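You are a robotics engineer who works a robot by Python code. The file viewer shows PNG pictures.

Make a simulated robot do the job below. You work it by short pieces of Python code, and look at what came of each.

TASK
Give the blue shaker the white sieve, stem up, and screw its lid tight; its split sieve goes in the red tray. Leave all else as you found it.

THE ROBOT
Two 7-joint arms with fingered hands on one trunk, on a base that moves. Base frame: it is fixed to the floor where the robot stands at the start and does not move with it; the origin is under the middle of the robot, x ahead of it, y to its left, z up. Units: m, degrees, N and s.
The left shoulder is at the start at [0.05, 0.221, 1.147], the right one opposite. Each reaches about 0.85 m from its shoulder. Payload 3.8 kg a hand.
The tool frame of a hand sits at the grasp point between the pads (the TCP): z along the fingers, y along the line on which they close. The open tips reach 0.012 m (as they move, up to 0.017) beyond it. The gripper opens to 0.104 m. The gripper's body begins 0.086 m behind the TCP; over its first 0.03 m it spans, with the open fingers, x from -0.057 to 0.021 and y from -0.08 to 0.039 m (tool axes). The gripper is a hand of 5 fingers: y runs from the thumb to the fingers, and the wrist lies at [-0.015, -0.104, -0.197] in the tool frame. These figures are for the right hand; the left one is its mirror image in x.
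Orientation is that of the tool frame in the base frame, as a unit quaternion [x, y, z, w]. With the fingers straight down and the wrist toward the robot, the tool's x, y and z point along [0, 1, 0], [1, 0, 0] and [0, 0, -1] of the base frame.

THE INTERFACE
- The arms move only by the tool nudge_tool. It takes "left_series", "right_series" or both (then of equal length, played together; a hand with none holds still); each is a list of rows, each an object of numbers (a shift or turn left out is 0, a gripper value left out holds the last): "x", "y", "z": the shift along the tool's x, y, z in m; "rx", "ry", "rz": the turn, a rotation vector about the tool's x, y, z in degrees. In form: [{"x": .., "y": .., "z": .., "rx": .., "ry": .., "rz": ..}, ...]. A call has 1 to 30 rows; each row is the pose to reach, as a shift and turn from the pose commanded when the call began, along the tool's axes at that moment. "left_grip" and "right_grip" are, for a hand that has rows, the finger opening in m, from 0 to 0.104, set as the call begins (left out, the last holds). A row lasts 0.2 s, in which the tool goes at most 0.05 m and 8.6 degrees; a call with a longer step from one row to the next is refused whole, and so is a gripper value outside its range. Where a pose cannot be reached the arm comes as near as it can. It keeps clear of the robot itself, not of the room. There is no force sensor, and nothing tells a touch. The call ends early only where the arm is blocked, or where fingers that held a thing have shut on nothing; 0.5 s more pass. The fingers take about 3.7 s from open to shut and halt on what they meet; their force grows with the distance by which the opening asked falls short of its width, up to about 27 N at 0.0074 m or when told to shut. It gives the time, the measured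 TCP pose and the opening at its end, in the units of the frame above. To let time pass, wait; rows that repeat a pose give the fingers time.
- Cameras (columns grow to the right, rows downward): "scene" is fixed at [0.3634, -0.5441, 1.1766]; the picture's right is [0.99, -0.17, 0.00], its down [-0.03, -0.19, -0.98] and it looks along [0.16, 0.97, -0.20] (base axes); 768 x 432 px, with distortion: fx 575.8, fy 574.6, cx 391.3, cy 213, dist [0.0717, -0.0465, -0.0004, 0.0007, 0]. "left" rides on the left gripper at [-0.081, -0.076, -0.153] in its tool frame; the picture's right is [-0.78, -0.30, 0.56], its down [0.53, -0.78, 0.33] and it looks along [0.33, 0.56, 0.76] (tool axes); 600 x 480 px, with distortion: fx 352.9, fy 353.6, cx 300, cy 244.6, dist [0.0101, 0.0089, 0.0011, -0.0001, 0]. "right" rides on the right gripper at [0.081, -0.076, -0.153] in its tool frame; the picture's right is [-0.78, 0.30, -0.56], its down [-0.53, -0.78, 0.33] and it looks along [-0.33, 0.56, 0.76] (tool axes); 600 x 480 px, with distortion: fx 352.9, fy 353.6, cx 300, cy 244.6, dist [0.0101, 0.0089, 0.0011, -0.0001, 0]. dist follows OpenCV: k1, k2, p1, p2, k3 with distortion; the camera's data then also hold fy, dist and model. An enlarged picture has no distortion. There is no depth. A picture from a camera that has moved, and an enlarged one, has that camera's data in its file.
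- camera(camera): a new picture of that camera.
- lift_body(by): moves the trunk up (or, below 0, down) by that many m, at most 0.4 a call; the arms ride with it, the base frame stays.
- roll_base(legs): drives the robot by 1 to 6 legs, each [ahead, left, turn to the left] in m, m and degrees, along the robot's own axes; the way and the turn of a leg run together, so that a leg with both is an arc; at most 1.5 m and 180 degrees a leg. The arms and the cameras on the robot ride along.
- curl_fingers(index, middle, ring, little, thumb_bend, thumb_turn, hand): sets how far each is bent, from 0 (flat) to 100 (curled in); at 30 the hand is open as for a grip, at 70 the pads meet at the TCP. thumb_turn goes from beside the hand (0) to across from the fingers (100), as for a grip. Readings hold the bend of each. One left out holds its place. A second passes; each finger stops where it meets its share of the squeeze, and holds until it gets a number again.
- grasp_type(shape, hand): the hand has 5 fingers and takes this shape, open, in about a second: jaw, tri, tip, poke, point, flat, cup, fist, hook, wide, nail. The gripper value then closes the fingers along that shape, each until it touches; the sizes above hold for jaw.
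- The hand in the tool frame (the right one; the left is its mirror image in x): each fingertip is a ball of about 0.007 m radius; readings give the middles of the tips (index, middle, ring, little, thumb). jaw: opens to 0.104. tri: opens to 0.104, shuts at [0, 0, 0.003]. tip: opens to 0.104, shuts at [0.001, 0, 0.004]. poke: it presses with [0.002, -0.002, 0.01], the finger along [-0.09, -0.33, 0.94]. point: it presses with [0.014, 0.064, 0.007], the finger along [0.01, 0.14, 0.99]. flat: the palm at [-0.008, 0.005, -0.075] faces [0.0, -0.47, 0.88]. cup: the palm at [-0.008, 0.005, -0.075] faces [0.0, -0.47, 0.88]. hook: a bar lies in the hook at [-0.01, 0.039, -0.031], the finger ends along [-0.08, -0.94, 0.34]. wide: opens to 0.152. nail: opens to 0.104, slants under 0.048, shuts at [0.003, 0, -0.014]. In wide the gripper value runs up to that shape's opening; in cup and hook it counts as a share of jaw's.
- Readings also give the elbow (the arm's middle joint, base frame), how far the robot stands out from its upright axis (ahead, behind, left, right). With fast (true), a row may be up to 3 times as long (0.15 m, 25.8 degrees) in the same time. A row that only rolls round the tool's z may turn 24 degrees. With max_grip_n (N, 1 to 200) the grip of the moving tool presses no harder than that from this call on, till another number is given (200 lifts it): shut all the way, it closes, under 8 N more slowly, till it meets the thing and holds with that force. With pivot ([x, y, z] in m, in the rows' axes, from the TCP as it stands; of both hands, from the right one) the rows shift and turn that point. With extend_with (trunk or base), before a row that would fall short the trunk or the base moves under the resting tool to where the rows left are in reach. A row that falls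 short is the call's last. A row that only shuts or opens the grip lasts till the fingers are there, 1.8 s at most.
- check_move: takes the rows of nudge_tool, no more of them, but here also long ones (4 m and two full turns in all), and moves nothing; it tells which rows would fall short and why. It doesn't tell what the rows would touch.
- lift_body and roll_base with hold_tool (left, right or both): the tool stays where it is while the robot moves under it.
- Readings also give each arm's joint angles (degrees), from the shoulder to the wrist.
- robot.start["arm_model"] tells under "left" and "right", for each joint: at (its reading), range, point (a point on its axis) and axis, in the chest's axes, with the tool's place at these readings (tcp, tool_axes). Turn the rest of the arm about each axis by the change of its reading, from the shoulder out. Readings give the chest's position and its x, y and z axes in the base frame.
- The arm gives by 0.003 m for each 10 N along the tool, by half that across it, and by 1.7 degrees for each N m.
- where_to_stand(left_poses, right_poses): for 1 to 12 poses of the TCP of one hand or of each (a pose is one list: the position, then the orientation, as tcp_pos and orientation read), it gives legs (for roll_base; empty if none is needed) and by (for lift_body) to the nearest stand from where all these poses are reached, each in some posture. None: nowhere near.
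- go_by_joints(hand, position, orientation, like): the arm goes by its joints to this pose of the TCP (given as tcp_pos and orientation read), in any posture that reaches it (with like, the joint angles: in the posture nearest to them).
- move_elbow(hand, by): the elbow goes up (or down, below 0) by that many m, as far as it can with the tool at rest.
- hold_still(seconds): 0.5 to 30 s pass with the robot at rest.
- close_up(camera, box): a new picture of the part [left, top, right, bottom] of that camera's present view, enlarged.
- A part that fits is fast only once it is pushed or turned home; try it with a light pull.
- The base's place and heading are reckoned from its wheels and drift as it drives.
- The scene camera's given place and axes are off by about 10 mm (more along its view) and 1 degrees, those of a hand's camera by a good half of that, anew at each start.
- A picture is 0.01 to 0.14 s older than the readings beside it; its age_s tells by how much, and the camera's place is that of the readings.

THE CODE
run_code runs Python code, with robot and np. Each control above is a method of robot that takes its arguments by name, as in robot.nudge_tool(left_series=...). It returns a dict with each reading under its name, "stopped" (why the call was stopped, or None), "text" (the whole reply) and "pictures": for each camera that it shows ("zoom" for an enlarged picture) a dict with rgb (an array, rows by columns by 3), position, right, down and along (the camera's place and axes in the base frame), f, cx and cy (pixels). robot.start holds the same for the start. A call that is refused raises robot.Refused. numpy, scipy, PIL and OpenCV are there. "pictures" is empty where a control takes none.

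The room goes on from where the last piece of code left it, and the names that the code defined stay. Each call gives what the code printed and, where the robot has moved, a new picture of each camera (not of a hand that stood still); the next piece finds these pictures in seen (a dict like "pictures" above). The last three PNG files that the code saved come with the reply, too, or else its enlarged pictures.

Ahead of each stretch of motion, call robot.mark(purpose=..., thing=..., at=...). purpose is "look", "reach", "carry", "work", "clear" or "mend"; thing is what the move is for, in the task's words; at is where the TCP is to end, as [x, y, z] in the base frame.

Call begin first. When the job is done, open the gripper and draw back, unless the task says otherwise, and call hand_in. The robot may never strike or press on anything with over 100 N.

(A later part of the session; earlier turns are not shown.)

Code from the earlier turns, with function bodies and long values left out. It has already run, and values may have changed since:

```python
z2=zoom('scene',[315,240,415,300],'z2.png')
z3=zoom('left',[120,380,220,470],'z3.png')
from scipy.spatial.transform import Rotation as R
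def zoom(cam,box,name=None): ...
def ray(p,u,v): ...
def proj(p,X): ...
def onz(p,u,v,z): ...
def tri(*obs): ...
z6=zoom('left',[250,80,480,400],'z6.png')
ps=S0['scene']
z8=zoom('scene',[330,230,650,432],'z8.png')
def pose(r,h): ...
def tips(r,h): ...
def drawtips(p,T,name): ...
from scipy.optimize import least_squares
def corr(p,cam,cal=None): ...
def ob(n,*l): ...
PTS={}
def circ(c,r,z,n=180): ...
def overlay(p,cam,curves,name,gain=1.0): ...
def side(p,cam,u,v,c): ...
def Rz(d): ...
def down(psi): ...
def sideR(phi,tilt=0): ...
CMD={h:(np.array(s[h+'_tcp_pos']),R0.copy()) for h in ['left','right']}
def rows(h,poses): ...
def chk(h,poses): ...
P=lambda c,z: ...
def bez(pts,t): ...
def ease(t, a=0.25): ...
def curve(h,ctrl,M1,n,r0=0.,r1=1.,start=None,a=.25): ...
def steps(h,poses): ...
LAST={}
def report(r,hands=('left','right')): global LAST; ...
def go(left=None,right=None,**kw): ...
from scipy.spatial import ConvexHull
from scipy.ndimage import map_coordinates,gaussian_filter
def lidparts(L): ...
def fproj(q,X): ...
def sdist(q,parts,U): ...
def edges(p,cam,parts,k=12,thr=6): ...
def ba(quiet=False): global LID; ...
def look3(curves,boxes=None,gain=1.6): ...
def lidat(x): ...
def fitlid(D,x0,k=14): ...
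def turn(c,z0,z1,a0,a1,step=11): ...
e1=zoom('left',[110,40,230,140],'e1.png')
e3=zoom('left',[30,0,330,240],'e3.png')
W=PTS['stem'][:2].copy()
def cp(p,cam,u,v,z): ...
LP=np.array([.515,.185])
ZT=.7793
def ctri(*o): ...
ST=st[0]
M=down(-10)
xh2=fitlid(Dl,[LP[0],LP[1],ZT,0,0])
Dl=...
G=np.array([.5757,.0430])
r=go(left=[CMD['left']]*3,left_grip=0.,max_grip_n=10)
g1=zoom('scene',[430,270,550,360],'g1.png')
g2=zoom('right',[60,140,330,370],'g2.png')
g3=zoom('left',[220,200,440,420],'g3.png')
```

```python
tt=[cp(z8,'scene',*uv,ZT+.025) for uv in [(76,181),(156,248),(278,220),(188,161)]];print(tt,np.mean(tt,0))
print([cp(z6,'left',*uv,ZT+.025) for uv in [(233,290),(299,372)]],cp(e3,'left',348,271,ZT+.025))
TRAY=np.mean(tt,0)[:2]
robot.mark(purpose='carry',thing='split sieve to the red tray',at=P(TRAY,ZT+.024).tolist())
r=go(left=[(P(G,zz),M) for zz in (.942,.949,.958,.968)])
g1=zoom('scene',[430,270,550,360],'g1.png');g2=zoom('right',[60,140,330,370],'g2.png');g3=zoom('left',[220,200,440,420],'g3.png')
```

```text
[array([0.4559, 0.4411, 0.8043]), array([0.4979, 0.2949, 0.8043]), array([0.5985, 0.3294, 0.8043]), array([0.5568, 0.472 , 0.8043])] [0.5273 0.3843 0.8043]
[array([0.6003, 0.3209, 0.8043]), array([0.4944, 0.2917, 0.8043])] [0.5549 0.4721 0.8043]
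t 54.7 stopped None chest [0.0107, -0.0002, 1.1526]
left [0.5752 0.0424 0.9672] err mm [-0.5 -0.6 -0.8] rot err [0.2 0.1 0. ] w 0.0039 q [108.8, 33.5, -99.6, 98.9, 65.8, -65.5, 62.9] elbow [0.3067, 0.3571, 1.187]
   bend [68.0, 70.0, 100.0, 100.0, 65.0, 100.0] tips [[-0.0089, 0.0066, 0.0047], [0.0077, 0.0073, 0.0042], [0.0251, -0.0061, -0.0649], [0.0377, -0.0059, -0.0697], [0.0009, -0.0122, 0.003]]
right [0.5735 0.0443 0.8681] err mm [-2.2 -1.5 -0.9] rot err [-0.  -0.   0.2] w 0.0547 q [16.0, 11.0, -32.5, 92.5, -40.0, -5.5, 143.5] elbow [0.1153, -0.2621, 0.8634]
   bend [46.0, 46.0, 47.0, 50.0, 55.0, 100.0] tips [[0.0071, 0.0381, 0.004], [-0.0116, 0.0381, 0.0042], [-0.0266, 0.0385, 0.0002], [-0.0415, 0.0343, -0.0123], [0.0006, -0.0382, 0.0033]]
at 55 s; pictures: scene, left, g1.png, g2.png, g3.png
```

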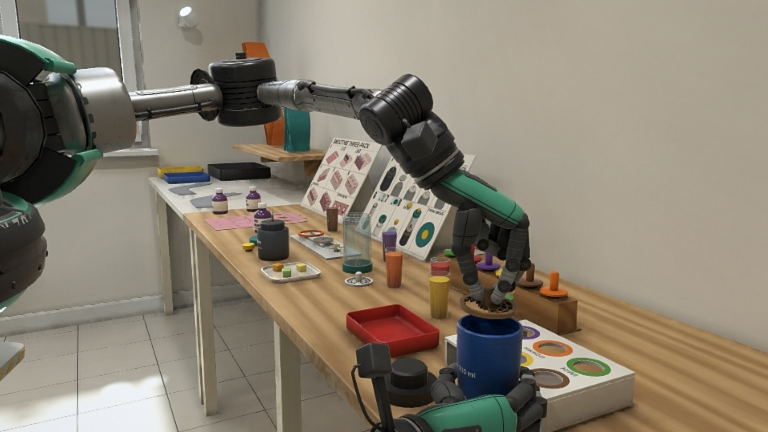

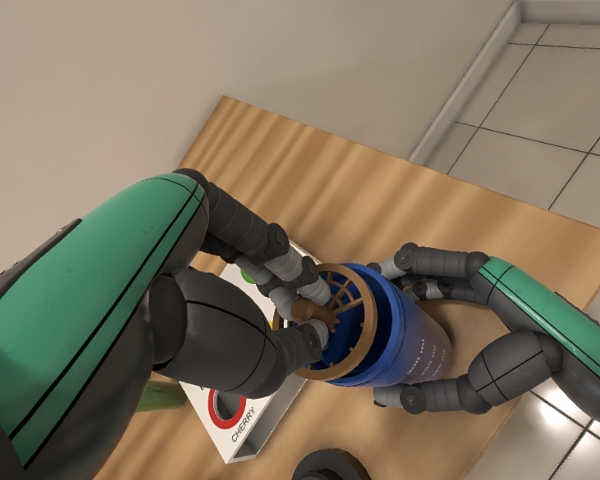

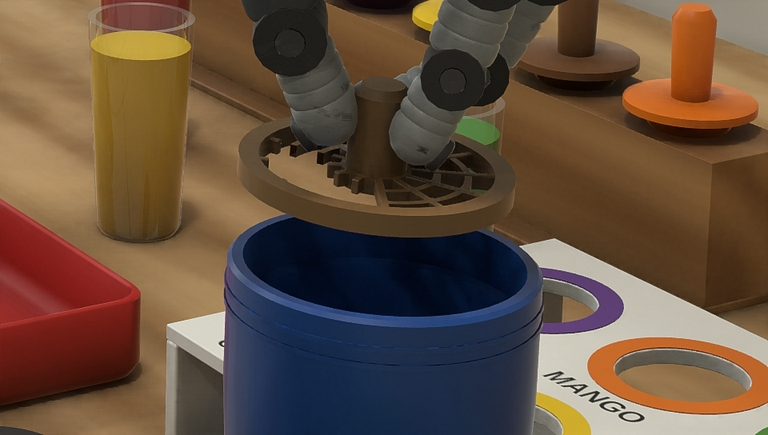

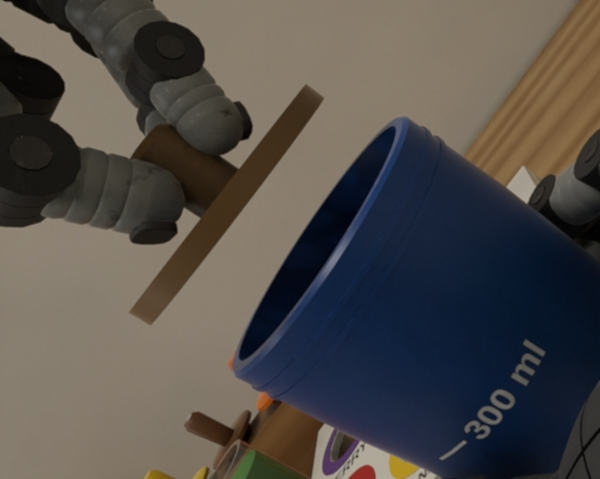

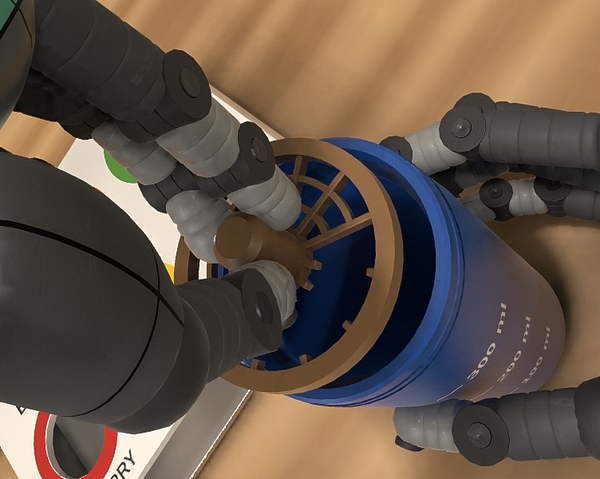

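```python
TRAY=np.array([.526,.382]);M=down(10)
path=curve('left',[[.555,.16,.995],P(TRAY,.97),P(TRAY,.815)],M,15,a=.2)+[(P(TRAY,.808),M),(P(TRAY,.8035),M)]
print(steps('left',path));chk('left',path)
r=go(left=path)
g1=zoom('scene',[330,280,460,370],'g1.png');g3=zoom('left',[200,170,500,470],'g3.png');g2=zoom('right',[100,330,300,480],'g2.png')
```

```text
(np.float64(0.03547546848450511), np.float64(1.6666666666666825))
every row is in reach
left fingertips at the last pose, as now bent (base frame): [[0.533, 0.374, 0.799], [0.531, 0.391, 0.8], [0.516, 0.406, 0.869], [0.513, 0.418, 0.874], [0.512, 0.381, 0.801]]
t 58.5 stopped None chest [0.0107, -0.0001, 1.1523]
left [0.5247 0.3821 0.8046] err mm [-1.3  0.1  1.1] rot err [-0.   0.2 -0.2] w 0.0033 q [96.6, 77.0, -112.3, 104.6, 49.2, -42.1, 59.4] elbow [0.1417, 0.4985, 1.1316]
   bend [69.0, 70.0, 100.0, 100.0, 66.0, 100.0] tips [[-0.0095, 0.0069, 0.0052], [0.009, 0.0059, 0.003], [0.0251, -0.0061, -0.0649], [0.0373, -0.0051, -0.0698], [0.001, -0.0124, 0.0017]]
right [0.5734 0.0444 0.8681] err mm [-2.3 -1.4 -0.9] rot err [-0.  -0.   0.2] w 0.0547 q [16.1, 11.1, -32.6, 92.6, -40.0, -5.6, 143.5] elbow [0.1115, -0.2621, 0.8621]
   bend [46.0, 46.0, 47.0, 50.0, 55.0, 100.0] tips [[0.0071, 0.0381, 0.004], [-0.0116, 0.0381, 0.0042], [-0.0266, 0.0385, 0.0002], [-0.0419, 0.0358, -0.0116], [0.0006, -0.0382, 0.0033]]
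at 58 s; pictures: scene, left, g1.png, g3.png, g2.png
```

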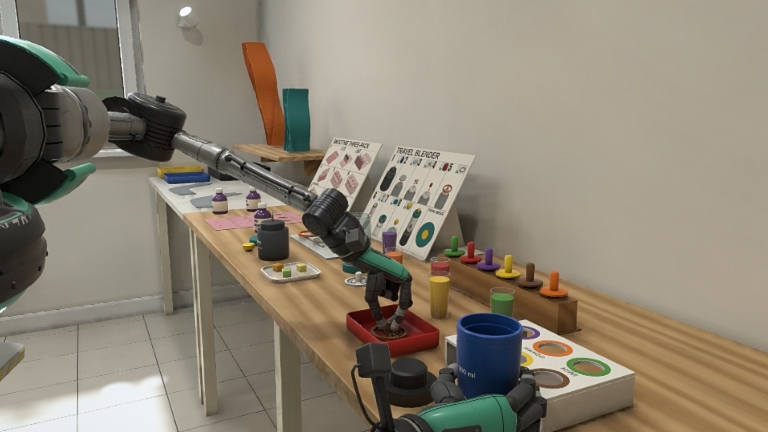

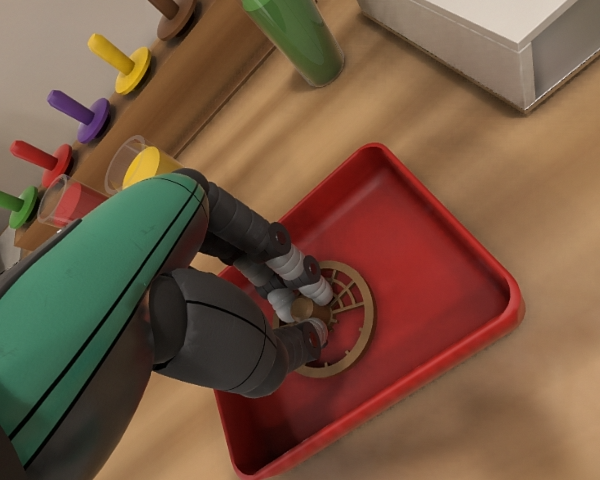

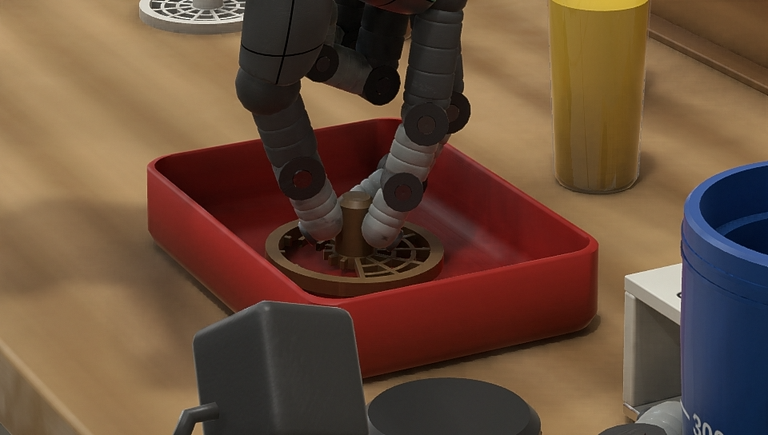

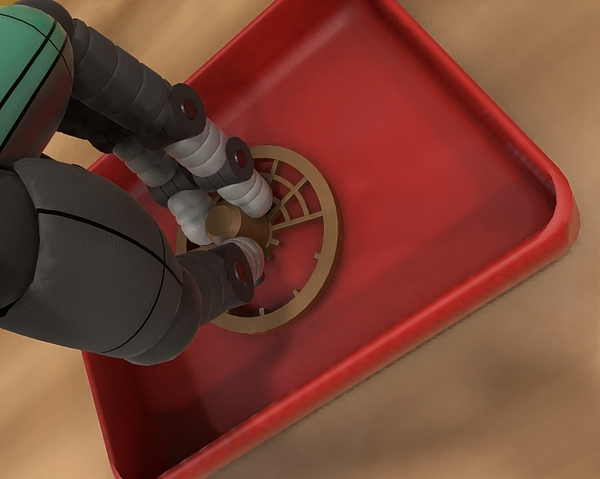

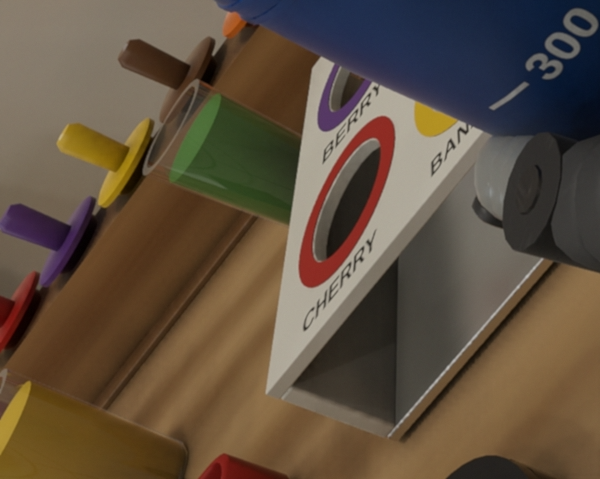

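```python
print('orange top liquid',ctri(('scene',z2,595,102),('left',e1,257,116)))
print('orange rim',ctri(('scene',z2,594,67),('left',e1,236,94)))
print('jar ring top',ctri(('scene',z2,328,163),('left',e1,203,220)))
J=ctri(('scene',z2,328,163),('left',e1,203,220))[0]
print(side(z2,'scene',218,165,J[:2]),side(z2,'scene',439,165,J[:2]),side(ps,'scene',343,215,J[:2]))
print('yellow',ctri(('scene',z8,278,107),('left',e1,519,177)))
print('W',PTS['stem'],cp(z2,'scene',338,294,ZT+.005),cp(z3,'left',320,254,ZT+.005),cp(e1,'left',270,343,ZT+.005))
MW=down(62)
up=[CMD['left']]+[(P(TRAY,zz),M) for zz in (.811,.826)]
path=up+curve('left',[P(TRAY,.885),[.50,.58,.885],[.503,.675,.875],P(W,.832)],MW,14,start=up[-1],r1=.85,a=.15)
print(steps('left',path));chk('left',path+[(P(W,.799),MW)])
```

```text
orange top liquid (array([0.5845, 0.6551, 0.8534]), [0.0006, 0.0006])
orange rim (array([0.5853, 0.6598, 0.8624]), [0.0001, 0.0001])
jar ring top (array([0.5228, 0.8092, 0.7954]), [0.0006, 0.0006])
(0.0367, 0.795) (0.0375, 0.7938) (0.033, 0.9133)
yellow (array([0.6327, 0.458 , 0.8534]), [0.0004, 0.0004])
W [0.5117 0.6961 0.803 ] [0.5115 0.696  0.7843] [0.511  0.6955 0.7843] [0.5124 0.6986 0.7843]
(np.float64(0.029011676688317018), np.float64(5.140879881364327))
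every row is in reach
left fingertips at the last pose, as now bent (base frame): [[0.522, 0.697, 0.795], [0.506, 0.706, 0.797], [0.486, 0.704, 0.865], [0.476, 0.709, 0.87], [0.504, 0.686, 0.798]]
at 58 s; pictures: scene
```

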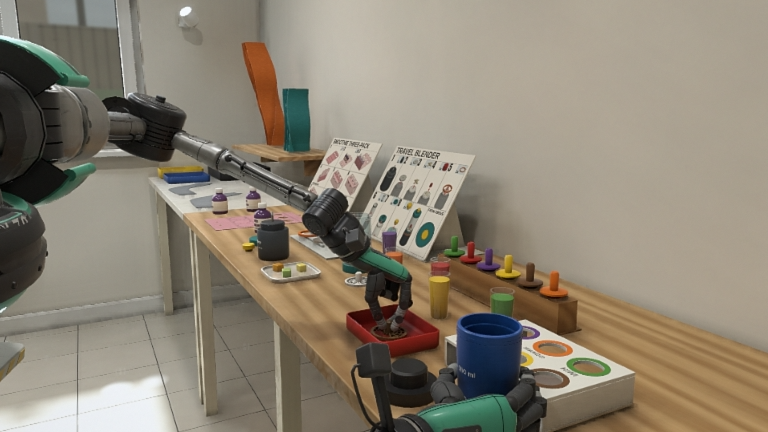

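```python
robot.mark(purpose='clear',thing='split sieve',at=P(TRAY,.826).tolist())
r=go(left=up,left_grip=.03)
robot.mark(purpose='reach',thing='white sieve',at=P(W,.799).tolist())
r=go(left=path[3:])
g1=zoom('scene',[320,225,420,300],'g1.png');g3=zoom('left',[230,220,450,440],'g3.png');g2=zoom('scene',[330,280,460,370],'g2.png')
```

```text
t 60.6 stopped None chest [0.0106, -0.0001, 1.1523]
left [0.5251 0.3811 0.8268] err mm [-0.9 -0.9  0.8] rot err [ 0.1  0.2 -0.2] w 0.0319 q [98.4, 78.5, -110.6, 106.3, 52.0, -45.0, 56.5] elbow [0.1347, 0.5, 1.1368]
   bend [58.0, 59.0, 95.0, 96.0, 58.0, 100.0] tips [[-0.0081, 0.0216, 0.0034], [0.009, 0.0225, 0.0034], [0.0247, -0.0071, -0.0553], [0.0364, -0.0071, -0.0615], [-0.0001, -0.0228, 0.003]]
right [0.5733 0.0444 0.8681] err mm [-2.4 -1.4 -0.9] rot err [-0.  -0.   0.2] w 0.0547 q [16.1, 11.1, -32.6, 92.6, -40.0, -5.6, 143.5] elbow [0.1115, -0.2621, 0.8621]
   bend [46.0, 46.0, 47.0, 50.0, 55.0, 100.0] tips [[0.0071, 0.0381, 0.004], [-0.0116, 0.0381, 0.0042], [-0.0266, 0.0385, 0.0002], [-0.0419, 0.0358, -0.0116], [0.0006, -0.0382, 0.0033]]
t 63.8 stopped None chest [0.0107, -0.0, 1.1521]
left [0.5105 0.6961 0.8329] err mm [-1.2  0.   0.9] rot err [-0.2 -0.2  0.1] w 0.0319 q [96.0, 73.9, -110.1, 58.8, 66.8, -48.5, 63.4] elbow [0.159, 0.4957, 1.1362]
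   bend [58.0, 59.0, 95.0, 96.0, 58.0, 100.0] tips [[-0.0081, 0.0216, 0.0034], [0.009, 0.0225, 0.0034], [0.0247, -0.0071, -0.0553], [0.0364, -0.0071, -0.0615], [-0.0001, -0.0228, 0.003]]
right [0.5733 0.0445 0.8682] err mm [-2.4 -1.3 -0.8] rot err [-0.  -0.   0.2] w 0.0547 q [16.1, 11.1, -32.7, 92.6, -40.0, -5.7, 143.5] elbow [0.1115, -0.2621, 0.8621]
   bend [46.0, 46.0, 47.0, 50.0, 55.0, 100.0] tips [[0.0071, 0.0381, 0.004], [-0.0116, 0.0381, 0.0042], [-0.0266, 0.0385, 0.0002], [-0.0419, 0.0358, -0.0116], [0.0006, -0.0382, 0.0033]]
at 64 s; pictures: scene, left, g1.png, g3.png, g2.png
```

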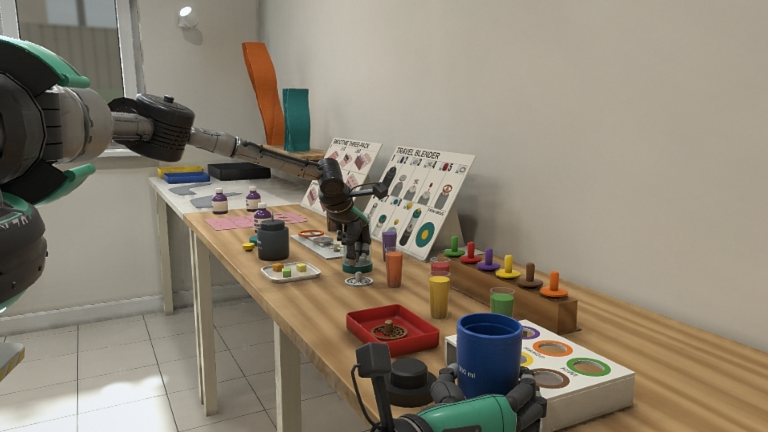

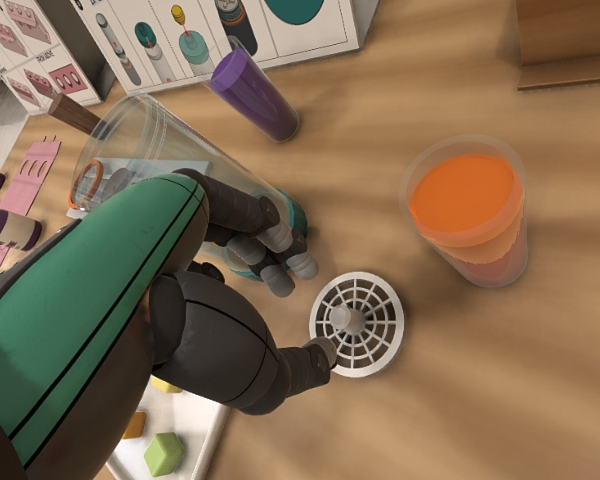

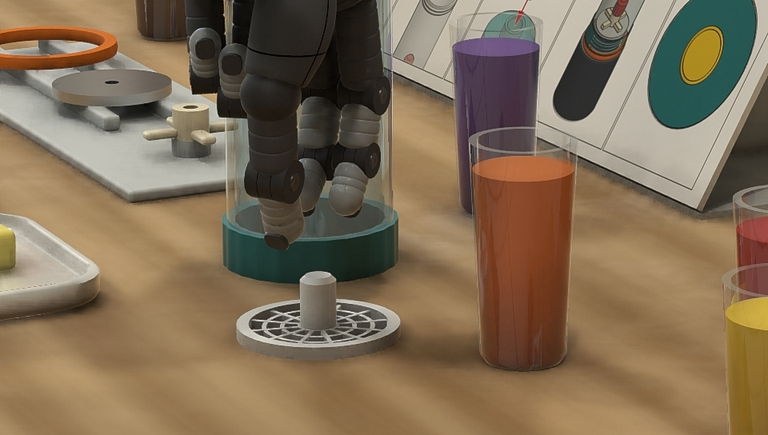

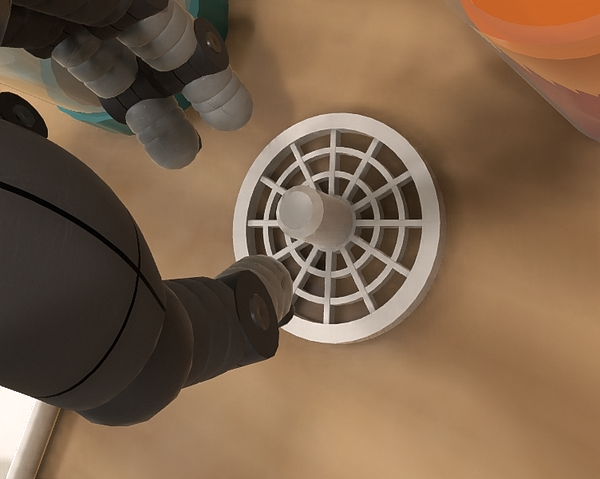

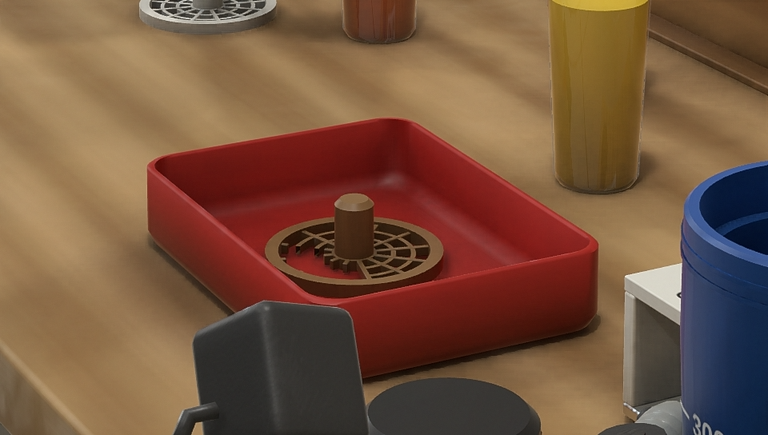

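```python
print(ctri(('scene',g1,318,275),('left',g3,297,211)),cp(g3,'left',297,211,.803),cp(g3,'left',330,223,ZT+.005))
print('index',ctri(('scene',g1,347,199),('left',g3,228,106)),tips(LAST,'left')[0])
# left camera bias from the view over the old sieve
pz=zoom('left',[220,200,440,420]);o,d=ray(corr(pz,'left'),293,258);p_,M_=pose(LAST,'left')
ot,dt=M_.T@(o-p_),M_.T@d
true=down(-10).T@(np.array([.5758,.0441,.9415])-[.5759,.0437,.9617]);est=ot+dt*(true[2]-ot[2])/dt[2]
print(true,est,'bias world now',M_@(true-est))
```

```text
(array([0.5129, 0.6938, 0.8034]), [0.0017, 0.0017]) [0.5145 0.6934 0.803 ] [0.5148 0.6929 0.7843]
index (array([0.5269, 0.7135, 0.8278]), [0.0015, 0.0015]) [0.5278 0.7114 0.8295]
[ 0.0004 -0.0002  0.0202] [-0.0016 -0.0018  0.0202] bias world now [-0.001   0.0024 -0.    ]
at 64 s; pictures: 129_zoom.png
```

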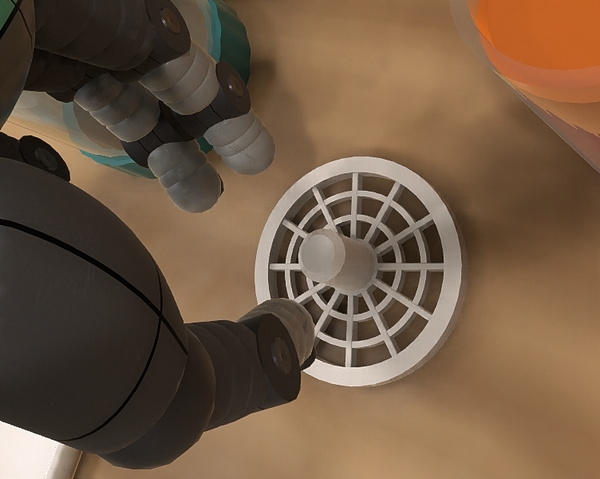

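```python
W=np.array([.5135,.696])
r=go(left=[(P(W,zz),MW) for zz in (.822,.809,.801,.798)])
r=go(left=[CMD['left']]*3,left_grip=0.,max_grip_n=10)
h3=zoom('left',[220,200,440,420],'g3.png');h1=zoom('scene',[320,225,420,300],'g1.png')
M=down(0)
up=[(P(W,zz),MW) for zz in (.804,.816)]
path=up+curve('left',[[.505,.685,.92],[.50,.45,.99],[.55,.17,1.01],P(G,1.0),P(G,.965)],M,22,start=up[-1],r0=.1,r1=.92,a=.15)
print(steps('left',path));chk('left',path)
print([tuple(p_.round(3)) for p_,_ in path])
```

```text
t 65.0 stopped None chest [0.0108, -0.0, 1.1521]
left [0.5132 0.6965 0.7982] err mm [-0.3  0.5  0.2] rot err [-0.2 -0.2  0.1] w 0.0319 q [90.6, 70.4, -110.3, 54.2, 68.4, -43.9, 65.0] elbow [0.171, 0.4852, 1.1201]
   bend [58.0, 59.0, 95.0, 96.0, 58.0, 100.0] tips [[-0.0081, 0.0216, 0.0034], [0.009, 0.0225, 0.0034], [0.0247, -0.0071, -0.0553], [0.0364, -0.0071, -0.0615], [-0.0001, -0.0228, 0.003]]
right [0.5734 0.0445 0.8681] err mm [-2.3 -1.3 -0.9] rot err [-0.  -0.   0.2] w 0.0547 q [16.1, 11.1, -32.7, 92.6, -40.0, -5.6, 143.5] elbow [0.1115, -0.2621, 0.8621]
   bend [46.0, 46.0, 47.0, 50.0, 55.0, 100.0] tips [[0.0071, 0.0381, 0.004], [-0.0116, 0.0381, 0.0042], [-0.0266, 0.0385, 0.0002], [-0.0419, 0.0358, -0.0116], [0.0006, -0.0382, 0.0033]]
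t 67.6 stopped None chest [0.0107, -0.0001, 1.1521]
left [0.5133 0.6963 0.7984] err mm [-0.2  0.3  0.4] rot err [-0.2 -0.2  0.1] w 0.0051 q [90.6, 70.4, -110.3, 54.3, 68.3, -43.9, 65.1] elbow [0.171, 0.4852, 1.1201]
   bend [67.0, 71.0, 100.0, 100.0, 67.0, 100.0] tips [[-0.01, 0.0097, 0.0044], [0.009, 0.0064, 0.0037], [0.0239, -0.0073, -0.0649], [0.0365, -0.0069, -0.0695], [0.0007, -0.0109, 0.0034]]
right [0.5733 0.0445 0.8682] err mm [-2.4 -1.3 -0.8] rot err [-0.  -0.   0.2] w 0.0547 q [16.1, 11.1, -32.7, 92.6, -40.0, -5.6, 143.5] elbow [0.1115, -0.2621, 0.8621]
   bend [46.0, 46.0, 47.0, 50.0, 55.0, 100.0] tips [[0.0071, 0.0381, 0.004], [-0.0116, 0.0381, 0.0042], [-0.0266, 0.0385, 0.0002], [-0.0419, 0.0358, -0.0116], [0.0006, -0.0382, 0.0033]]
(np.float64(0.03858500225442978), np.float64(4.043302465110229))
every row is in reach
left fingertips at the last pose, as now bent (base frame): [[0.585, 0.033, 0.962], [0.581, 0.052, 0.963], [0.568, 0.067, 1.03], [0.568, 0.079, 1.035], [0.564, 0.043, 0.963]]
[(np.float64(0.514), np.float64(0.696), np.float64(0.804)), (np.float64(0.514), np.float64(0.696), np.float64(0.816)), (np.float64(0.513), np.float64(0.695), np.float64(0.822)), (np.float64(0.512), np.float64(0.689), np.float64(0.838)), (np.float64(0.51), np.float64(0.672), np.float64(0.862)), (np.float64(0.509), np.float64(0.643), np.float64(0.886)), (np.float64(0.51), np.float64(0.61), np.float64(0.905)), (np.float64(0.511), np.float64(0.575), np.float64(0.921)), (np.float64(0.512), np.float64(0.538), np.float64(0.934)), (np.float64(0.515), np.float64(0.502), np.float64(0.946)), (np.float64(0.517), np.float64(0.464), np.float64(0.956)), (np.float64(0.521), np.float64(0.427), np.float64(0.964)), (np.float64(0.524), np.float64(0.389), np.float64(0.971)), (np.float64(0.529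), np.float64(0.351), np.float64(0.978)), (np.float64(0.533), np.float64(0.313), np.float64(0.983)), (np.float64(0.538), np.float64(0.275), np.float64(0.987)), (np.float64(0.543), np.float64(0.237), np.float64(0.99)), (np.float64(0.549), np.float64(0.199), np.float64(0.992)), (np.float64(0.555), np.float64(0.161), np.float64(0.993)), (np.float64(0.561), np.float64(0.123), np.float64(0.992)), (np.float64(0.568), np.float64(0.086), np.float64(0.988)), (np.float64(0.573), np.float64(0.058), np.float64(0.981)), (np.float64(0.575), np.float64(0.044), np.float64(0.971)), (np.float64(0.576), np.float64(0.043), np.float64(0.965))]
at 68 s; pictures: scene, left, g3.png, g1.png
```

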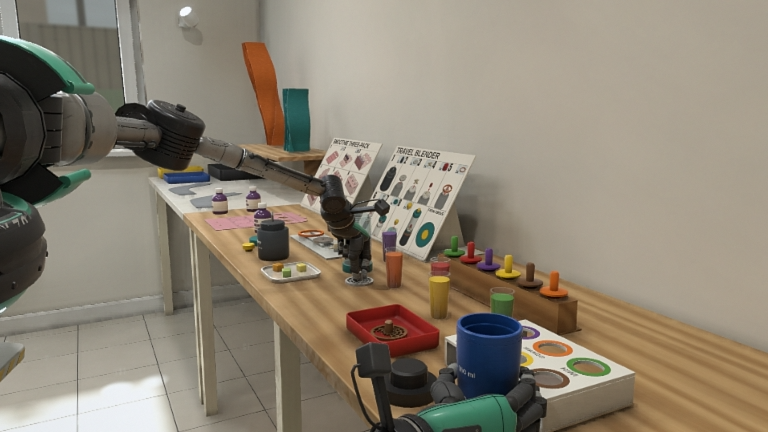

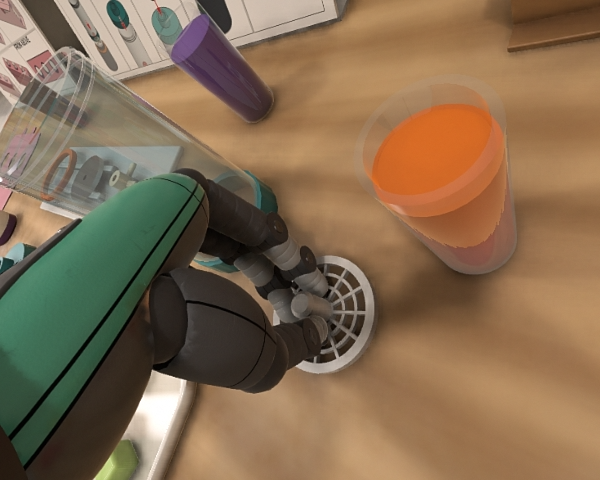

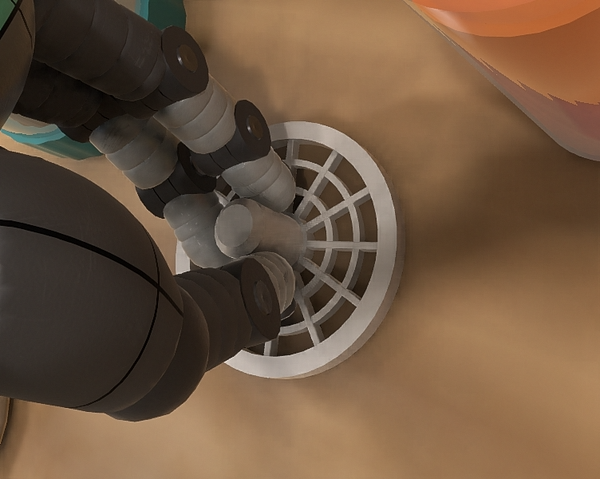

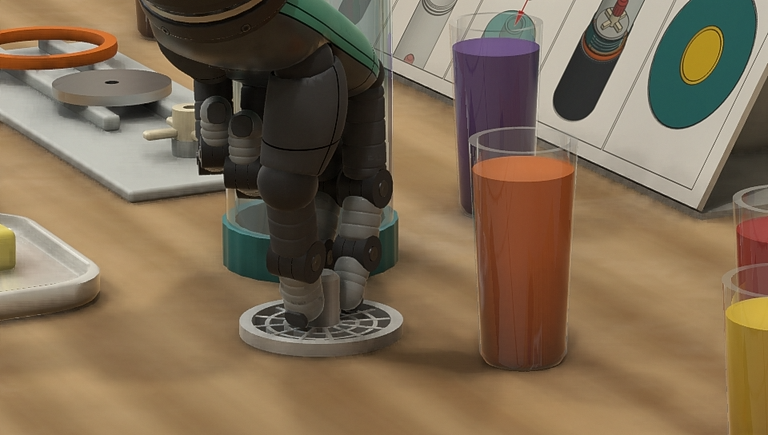

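```python
robot.mark(purpose='carry',thing='white sieve into the blue shaker',at=P(G,.938).tolist())
r=go(left=path)
g1=zoom('scene',[430,270,550,360],'g1.png');g2=zoom('right',[60,140,330,370],'g2.png');g3=zoom('left',[220,200,440,420],'g3.png')
```

```text
t 72.9 stopped None chest [0.0106, -0.0001, 1.1526]
left [0.5749 0.0437 0.9659] err mm [-0.8  0.7  0.9] rot err [ 0.2 -0.   0.3] w 0.0037 q [108.4, 30.9, -99.6, 98.5, 62.5, -71.8, 74.2] elbow [0.314, 0.345, 1.1906]
   bend [67.0, 71.0, 100.0, 100.0, 67.0, 100.0] tips [[-0.01, 0.0097, 0.0044], [0.0093, 0.0057, 0.0031], [0.025, -0.0039, -0.0651], [0.038, -0.0046, -0.0691], [0.0007, -0.0109, 0.0034]]
right [0.5734 0.0444 0.8681] err mm [-2.3 -1.4 -0.9] rot err [-0.  -0.   0.2] w 0.0547 q [16.0, 11.0, -32.6, 92.5, -40.1, -5.5, 143.5] elbow [0.1147, -0.2626, 0.8631]
   bend [46.0, 46.0, 47.0, 50.0, 55.0, 100.0] tips [[0.0071, 0.0381, 0.004], [-0.0116, 0.0381, 0.0042], [-0.0266, 0.0385, 0.0002], [-0.0419, 0.0358, -0.0116], [0.0006, -0.0382, 0.0033]]
at 73 s; pictures: scene, left, g1.png, g2.png, g3.png
```

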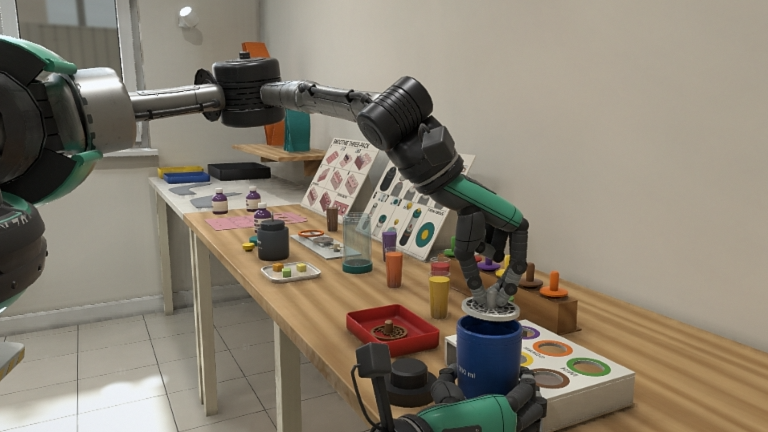

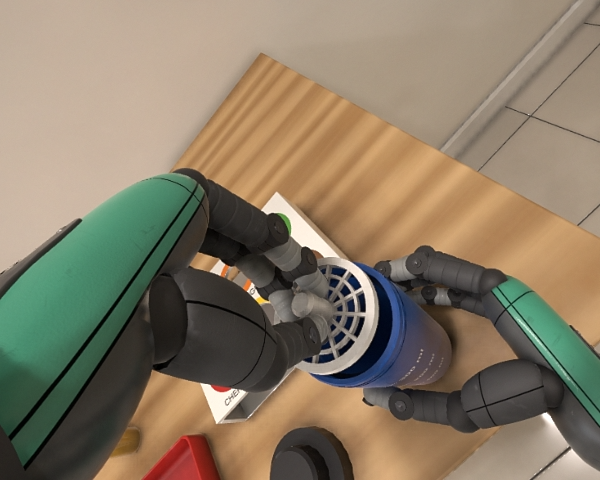

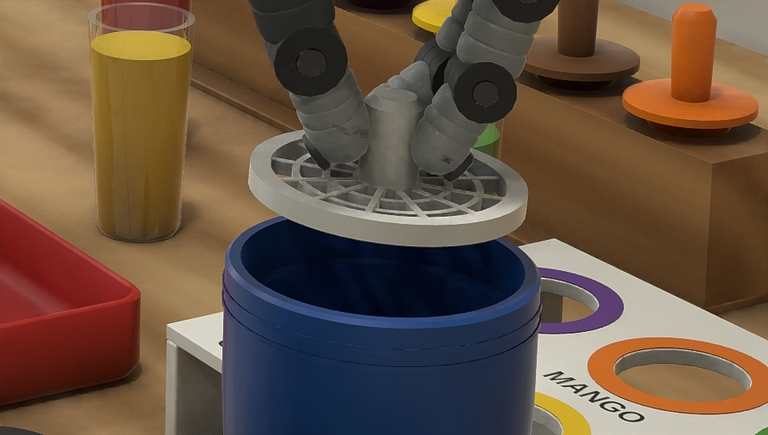

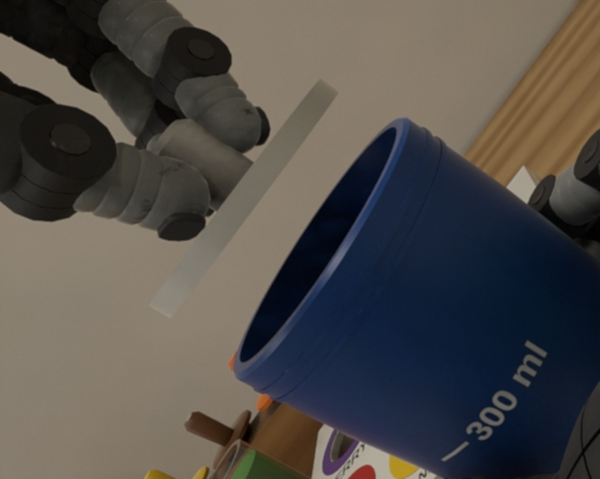

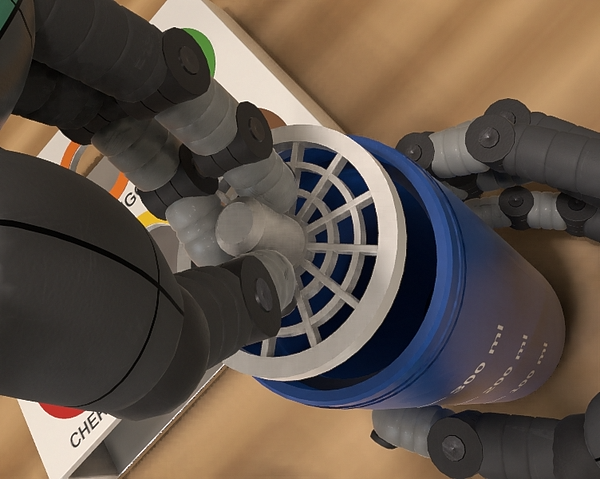

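```python
def ring(x,r,dz,n=120): return circ([0,0],r,dz,n)@R.from_rotvec([x[3],x[4],0]).as_matrix().T+x[:3]
def disc(x): return [np.vstack([ring(x,.0317,0),ring(x,.0317,.005)])]
def mouth(x,r=.0331): return [ring(x,r,0)]
GG=dict(scene=g1,right=g2,left=g3)
Ud=dict(scene=[(249,160),(248,182),(262,143),(290,132),(283,216),(330,234),(380,244),(430,247),(480,243),(515,231),(526,217),(528,192),(515,172),(490,156)],
 right=[(321,79),(339,93),(150,305),(169,319),(330,86),(159,312)],
 left=[(300,124),(330,127),(360,147),(390,185),(406,240),(400,290),(375,335),(340,365),(290,381),(250,375),(224,361)])
Um=dict(scene=[(240,260),(255,235),(283,219),(260,284),(310,306),(380,317),(450,314),(500,301),(525,273),(505,246)],
 right=[(393,127),(245,360),(350,232),(300,306)],left=[(436,250),(425,200),(425,310),(390,360),(340,388),(300,390)])
def shifted(c,dl):
    q=corr(GG[c],c)
    if c=='left': q['position']=q['position']+dl
    return q
def snap(q,parts,U,k=4):
    out=[];E=ConvexHull(fproj(q,parts[0])).equations
    im=np.stack([gaussian_filter(q['rgb'][...,i].astype(float),.8) for i in range(3)])
    for u in np.array(U,float):
        n=E[(E[:,:2]@u+E[:,2]).argmax(),:2];ss=np.arange(-k,k+.1,.25);pp=u+ss[:,None]*n
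        v=np.stack([map_coordinates(a,[pp[:,1],pp[:,0]],order=3) for a in im]);out.append(pp[np.linalg.norm(np.gradient(v,axis=1),axis=0).argmax()])
    return np.array(out)
x=np.r_[.577,.043,.946,0,.08,.5758,.0441,.930,0,.02,0,0,0]
for it in range(2):
    f=lambda x:np.concatenate([sdist(shifted(c,x[10:]),disc(x[:5]),np.array(Ud[c],float)) for c in GG]+[sdist(shifted(c,x[10:]),mouth(x[5:10]),np.array(Um[c],float)) for c in GG]+[x[10:]/.003])
    so=least_squares(f,x,x_scale=.01,loss='soft_l1');x=so.x
    print('disc',x[:3],np.degrees(x[3:5]),'mouth',x[5:8],np.degrees(x[8:10]),'dl',x[10:],np.abs(so.fun).mean())
    for c in ['scene','left']:
        Ud[c]=snap(shifted(c,x[10:]),disc(x[:5]),Ud[c]);Um[c]=snap(shifted(c,x[10:]),mouth(x[5:10]),Um[c])
xd,xm,dl=x[:5],x[5:10],x[10:]
for i,c in enumerate(GG): overlay(GG[c],c,[X-(dl if c=='left' else 0) for X in disc(xd)+mouth(xm)],f'o{i+1}.png',1.2)
```

```text
disc [0.5757 0.0428 0.9465] [1.3315 3.1093] mouth [0.576  0.0438 0.9296] [-0.0888 -0.0894] dl [ 0.0002  0.0021 -0.0016] 1.2545986576993575
disc [0.5758 0.043  0.9466] [1.3772 3.1268] mouth [0.5759 0.0438 0.9299] [0.255  0.0556] dl [-0.0001  0.002  -0.0008] 0.9979944752185554
at 73 s; pictures: o1.png, o2.png, o3.png
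```

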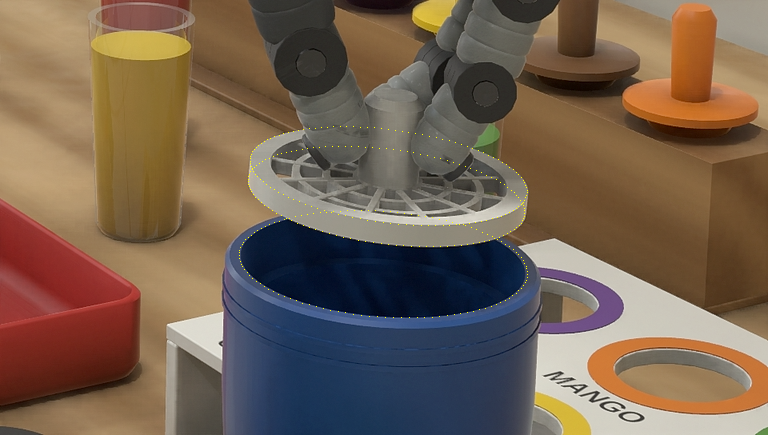

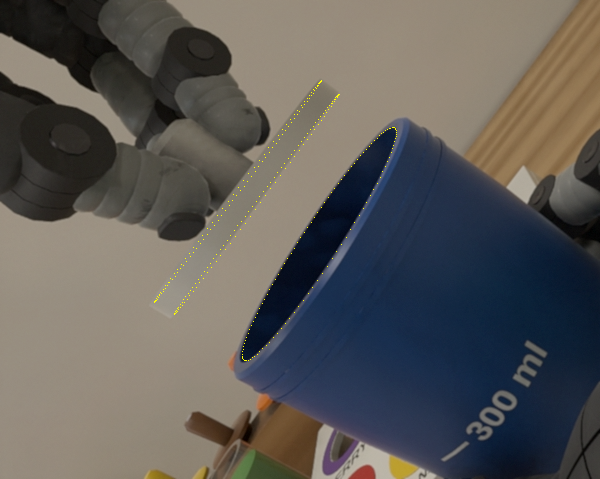

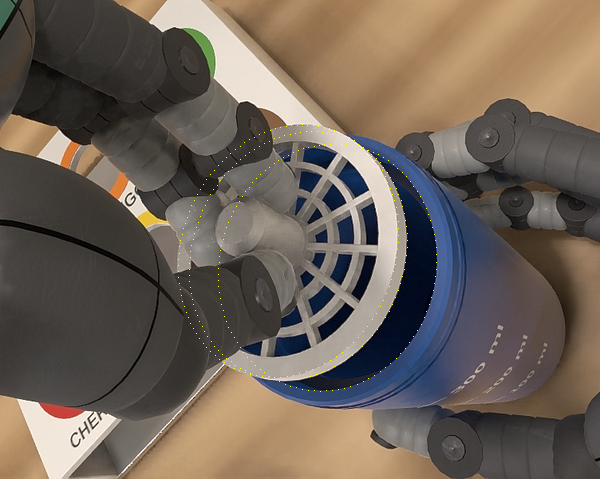

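```python
p0,M0=CMD['left'];dR=R.from_rotvec([xm[3]-xd[3],xm[4]-xd[4],0]).as_matrix()
MS=dR@M0;off=dR@(p0-xd[:3])
r=go(left=[(P(xm,zz)+off,MS) for zz in (.940,.934,.930,.926,.9215,.9172)])
g1=zoom('scene',[430,270,550,360],'g1.png');g2=zoom('right',[60,140,330,370],'g2.png');g3=zoom('left',[220,200,440,420],'g3.png')
```

```text
t 74.7 stopped None chest [0.0104, -0.0002, 1.1526]
left [0.5744 0.0443 0.9356] err mm [-0.3  0.2  0.1] rot err [-0.1  0.1  0.3] w 0.0042 q [105.2, 32.4, -101.3, 101.5, 55.0, -68.8, 79.4] elbow [0.3106, 0.3521, 1.17]
   bend [67.0, 71.0, 100.0, 100.0, 67.0, 100.0] tips [[-0.01, 0.0097, 0.0044], [0.0093, 0.0057, 0.0031], [0.025, -0.0039, -0.0651], [0.038, -0.0046, -0.0691], [-0.0015, -0.0101, 0.0031]]
right [0.5731 0.0442 0.8682] err mm [-2.6 -1.6 -0.8] rot err [-0.  -0.1  0.2] w 0.0549 q [16.0, 11.0, -32.5, 92.5, -40.2, -5.4, 143.5] elbow [0.1147, -0.2626, 0.8631]
   bend [46.0, 46.0, 47.0, 49.0, 55.0, 100.0] tips [[0.0049, 0.0384, 0.0039], [-0.0116, 0.0381, 0.0042], [-0.0266, 0.0385, 0.0002], [-0.0419, 0.0358, -0.0116], [0.0006, -0.0382, 0.0033]]
at 75 s; pictures: scene, left, g1.png, g2.png, g3.png
```

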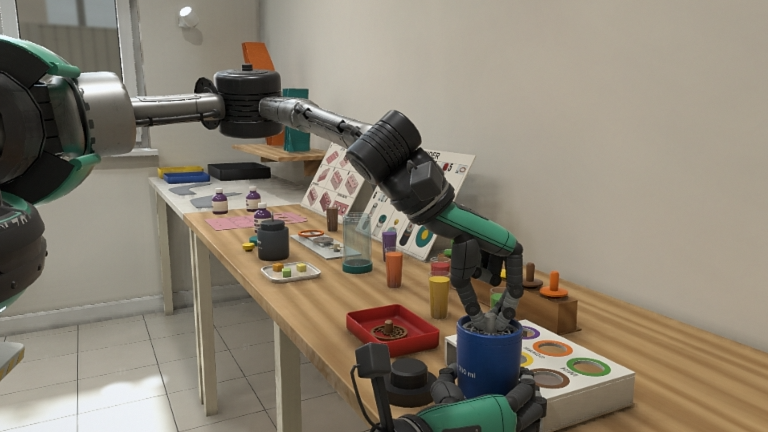

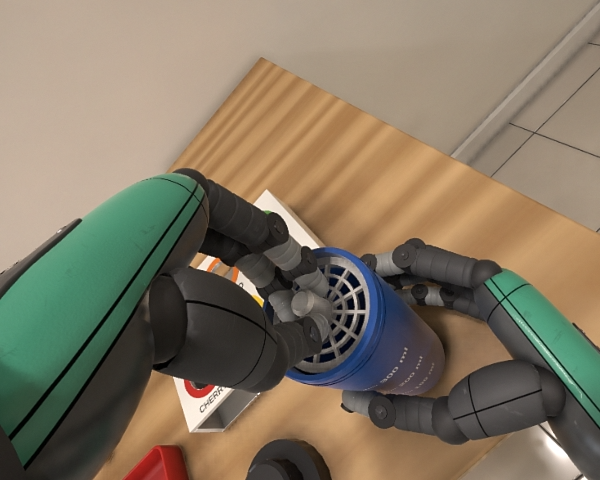

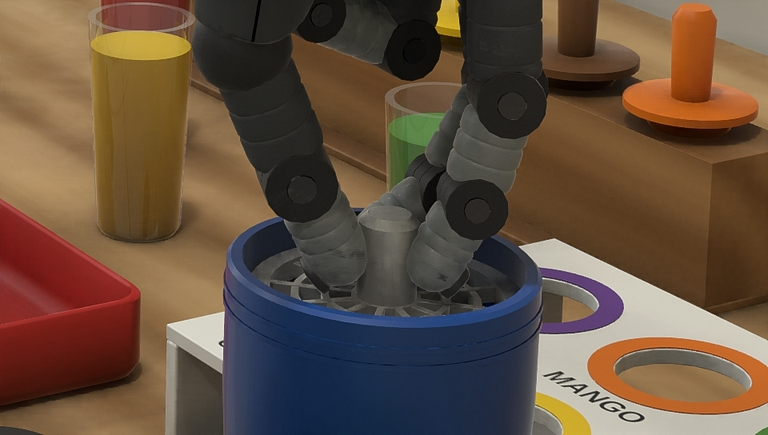

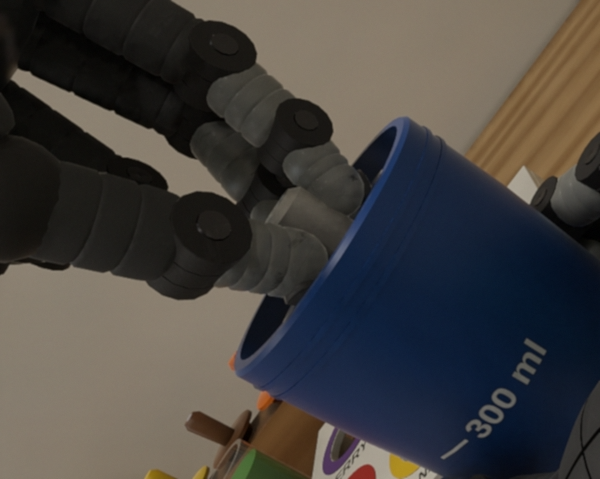

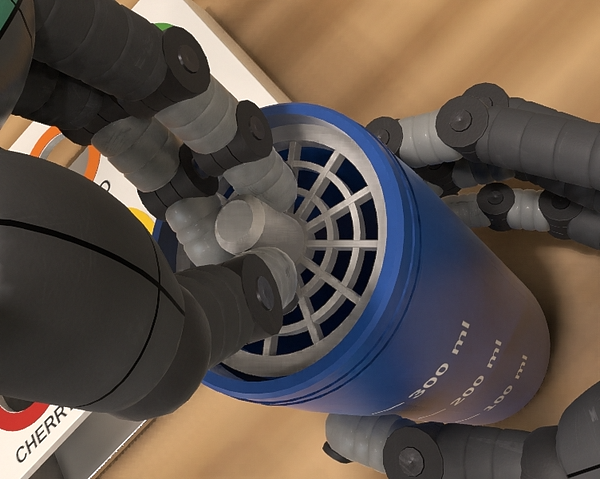

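```python
p0,M0=CMD['left']
robot.mark(purpose='clear',thing='white sieve',at=(p0+[0,0,.028]).tolist())
r=go(left=[(p0,M0)]+[(p0+[0,0,dz],M0) for dz in (.006,.016,.028)],left_grip=.025)
g1=zoom('scene',[430,270,550,360],'g1.png');g2=zoom('right',[60,140,330,370],'g2.png');g3=zoom('left',[220,200,440,420],'g3.png')
LP=np.array([.5160,.1845]);M=down(-10)
path=curve('left',[P(p0,1.0),P(LP,1.0),P(LP,.9),P(LP,.835)],M,12)
print([ (round(float(np.linalg.norm(p_[:2]-ST[:2])),3),round(float(p_[2]),3)) for p_,_ in path])
robot.mark(purpose='reach',thing='lid of the blue shaker',at=P(LP,.7925).tolist())
r=go(left=path,left_grip=.098,max_grip_n=200)
Dl=dict(left=zoom('left',[250,170,480,440]),scene=zoom('scene',[350,330,470,430]))
xtab=fitlid(Dl,xh2)
```

```text
t 76.7 stopped None chest [0.0106, -0.0002, 1.1523]
left [0.5751 0.0451 0.9643] err mm [0.4 1.  0.8] rot err [-0.1  0.1  0.3] w 0.0277 q [108.3, 32.6, -100.3, 101.5, 58.6, -70.2, 77.5] elbow [0.3079, 0.3564, 1.1864]
   bend [60.0, 60.0, 95.0, 96.0, 59.0, 100.0] tips [[-0.0092, 0.0199, 0.0035], [0.0091, 0.0196, 0.0033], [0.0251, -0.0068, -0.0555], [0.0366, -0.009, -0.0617], [-0.0001, -0.0213, 0.0032]]
right [0.5733 0.0443 0.8683] err mm [-2.4 -1.5 -0.7] rot err [-0.  -0.   0.2] w 0.0549 q [16.1, 11.1, -32.6, 92.6, -40.1, -5.5, 143.5] elbow [0.1138, -0.2597, 0.8626]
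   bend [46.0, 46.0, 47.0, 50.0, 55.0, 100.0] tips [[0.0049, 0.0384, 0.0039], [-0.0116, 0.0381, 0.0042], [-0.0266, 0.0385, 0.0002], [-0.0419, 0.0358, -0.0116], [0.0006, -0.0382, 0.0033]]
[(0.003, 0.968), (0.013, 0.978), (0.036, 0.983), (0.065, 0.981), (0.092, 0.971), (0.116, 0.955), (0.134, 0.932), (0.146, 0.906), (0.152, 0.878), (0.153, 0.854), (0.154, 0.84), (0.154, 0.835)]
t 79.6 stopped None chest [0.0118, 0.0, 1.1522]
left [0.5161 0.1847 0.836 ] err mm [0.1 0.2 1. ] rot err [-0.2 -0.1  0.2] w 0.096 q [98.0, 60.6, -109.3, 115.6, 46.8, -50.5, 63.7] elbow [0.218, 0.4625, 1.1351]
   bend [33.0, 32.0, 95.0, 96.0, 34.0, 97.0] tips [[-0.0088, 0.0561, 0.0043], [0.0087, 0.0561, 0.0037], [0.0251, -0.0068, -0.0555], [0.0366, -0.009, -0.0617], [0.0002, -0.057, 0.0018]]
right [0.5735 0.0444 0.868 ] err mm [-2.2 -1.4 -1. ] rot err [0.1 0.2 0.2] w 0.0549 q [16.2, 11.2, -32.8, 92.8, -39.9, -5.8, 143.6] elbow [0.1161, -0.2614, 0.8624]
   bend [46.0, 46.0, 47.0, 50.0, 55.0, 100.0] tips [[0.0072, 0.0377, 0.0038], [-0.0116, 0.0381, 0.0042], [-0.0266, 0.0385, 0.0002], [-0.0419, 0.0358, -0.0116], [0.0006, -0.0382, 0.0033]]
lid [0.5146 0.1841 0.7797] tilt [-0.533  -0.5313] {'left': 60, 'scene': 66} 0.4529052613779072
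at 80 s; pictures: scene, left, g1.png, g2.png, g3.png
```

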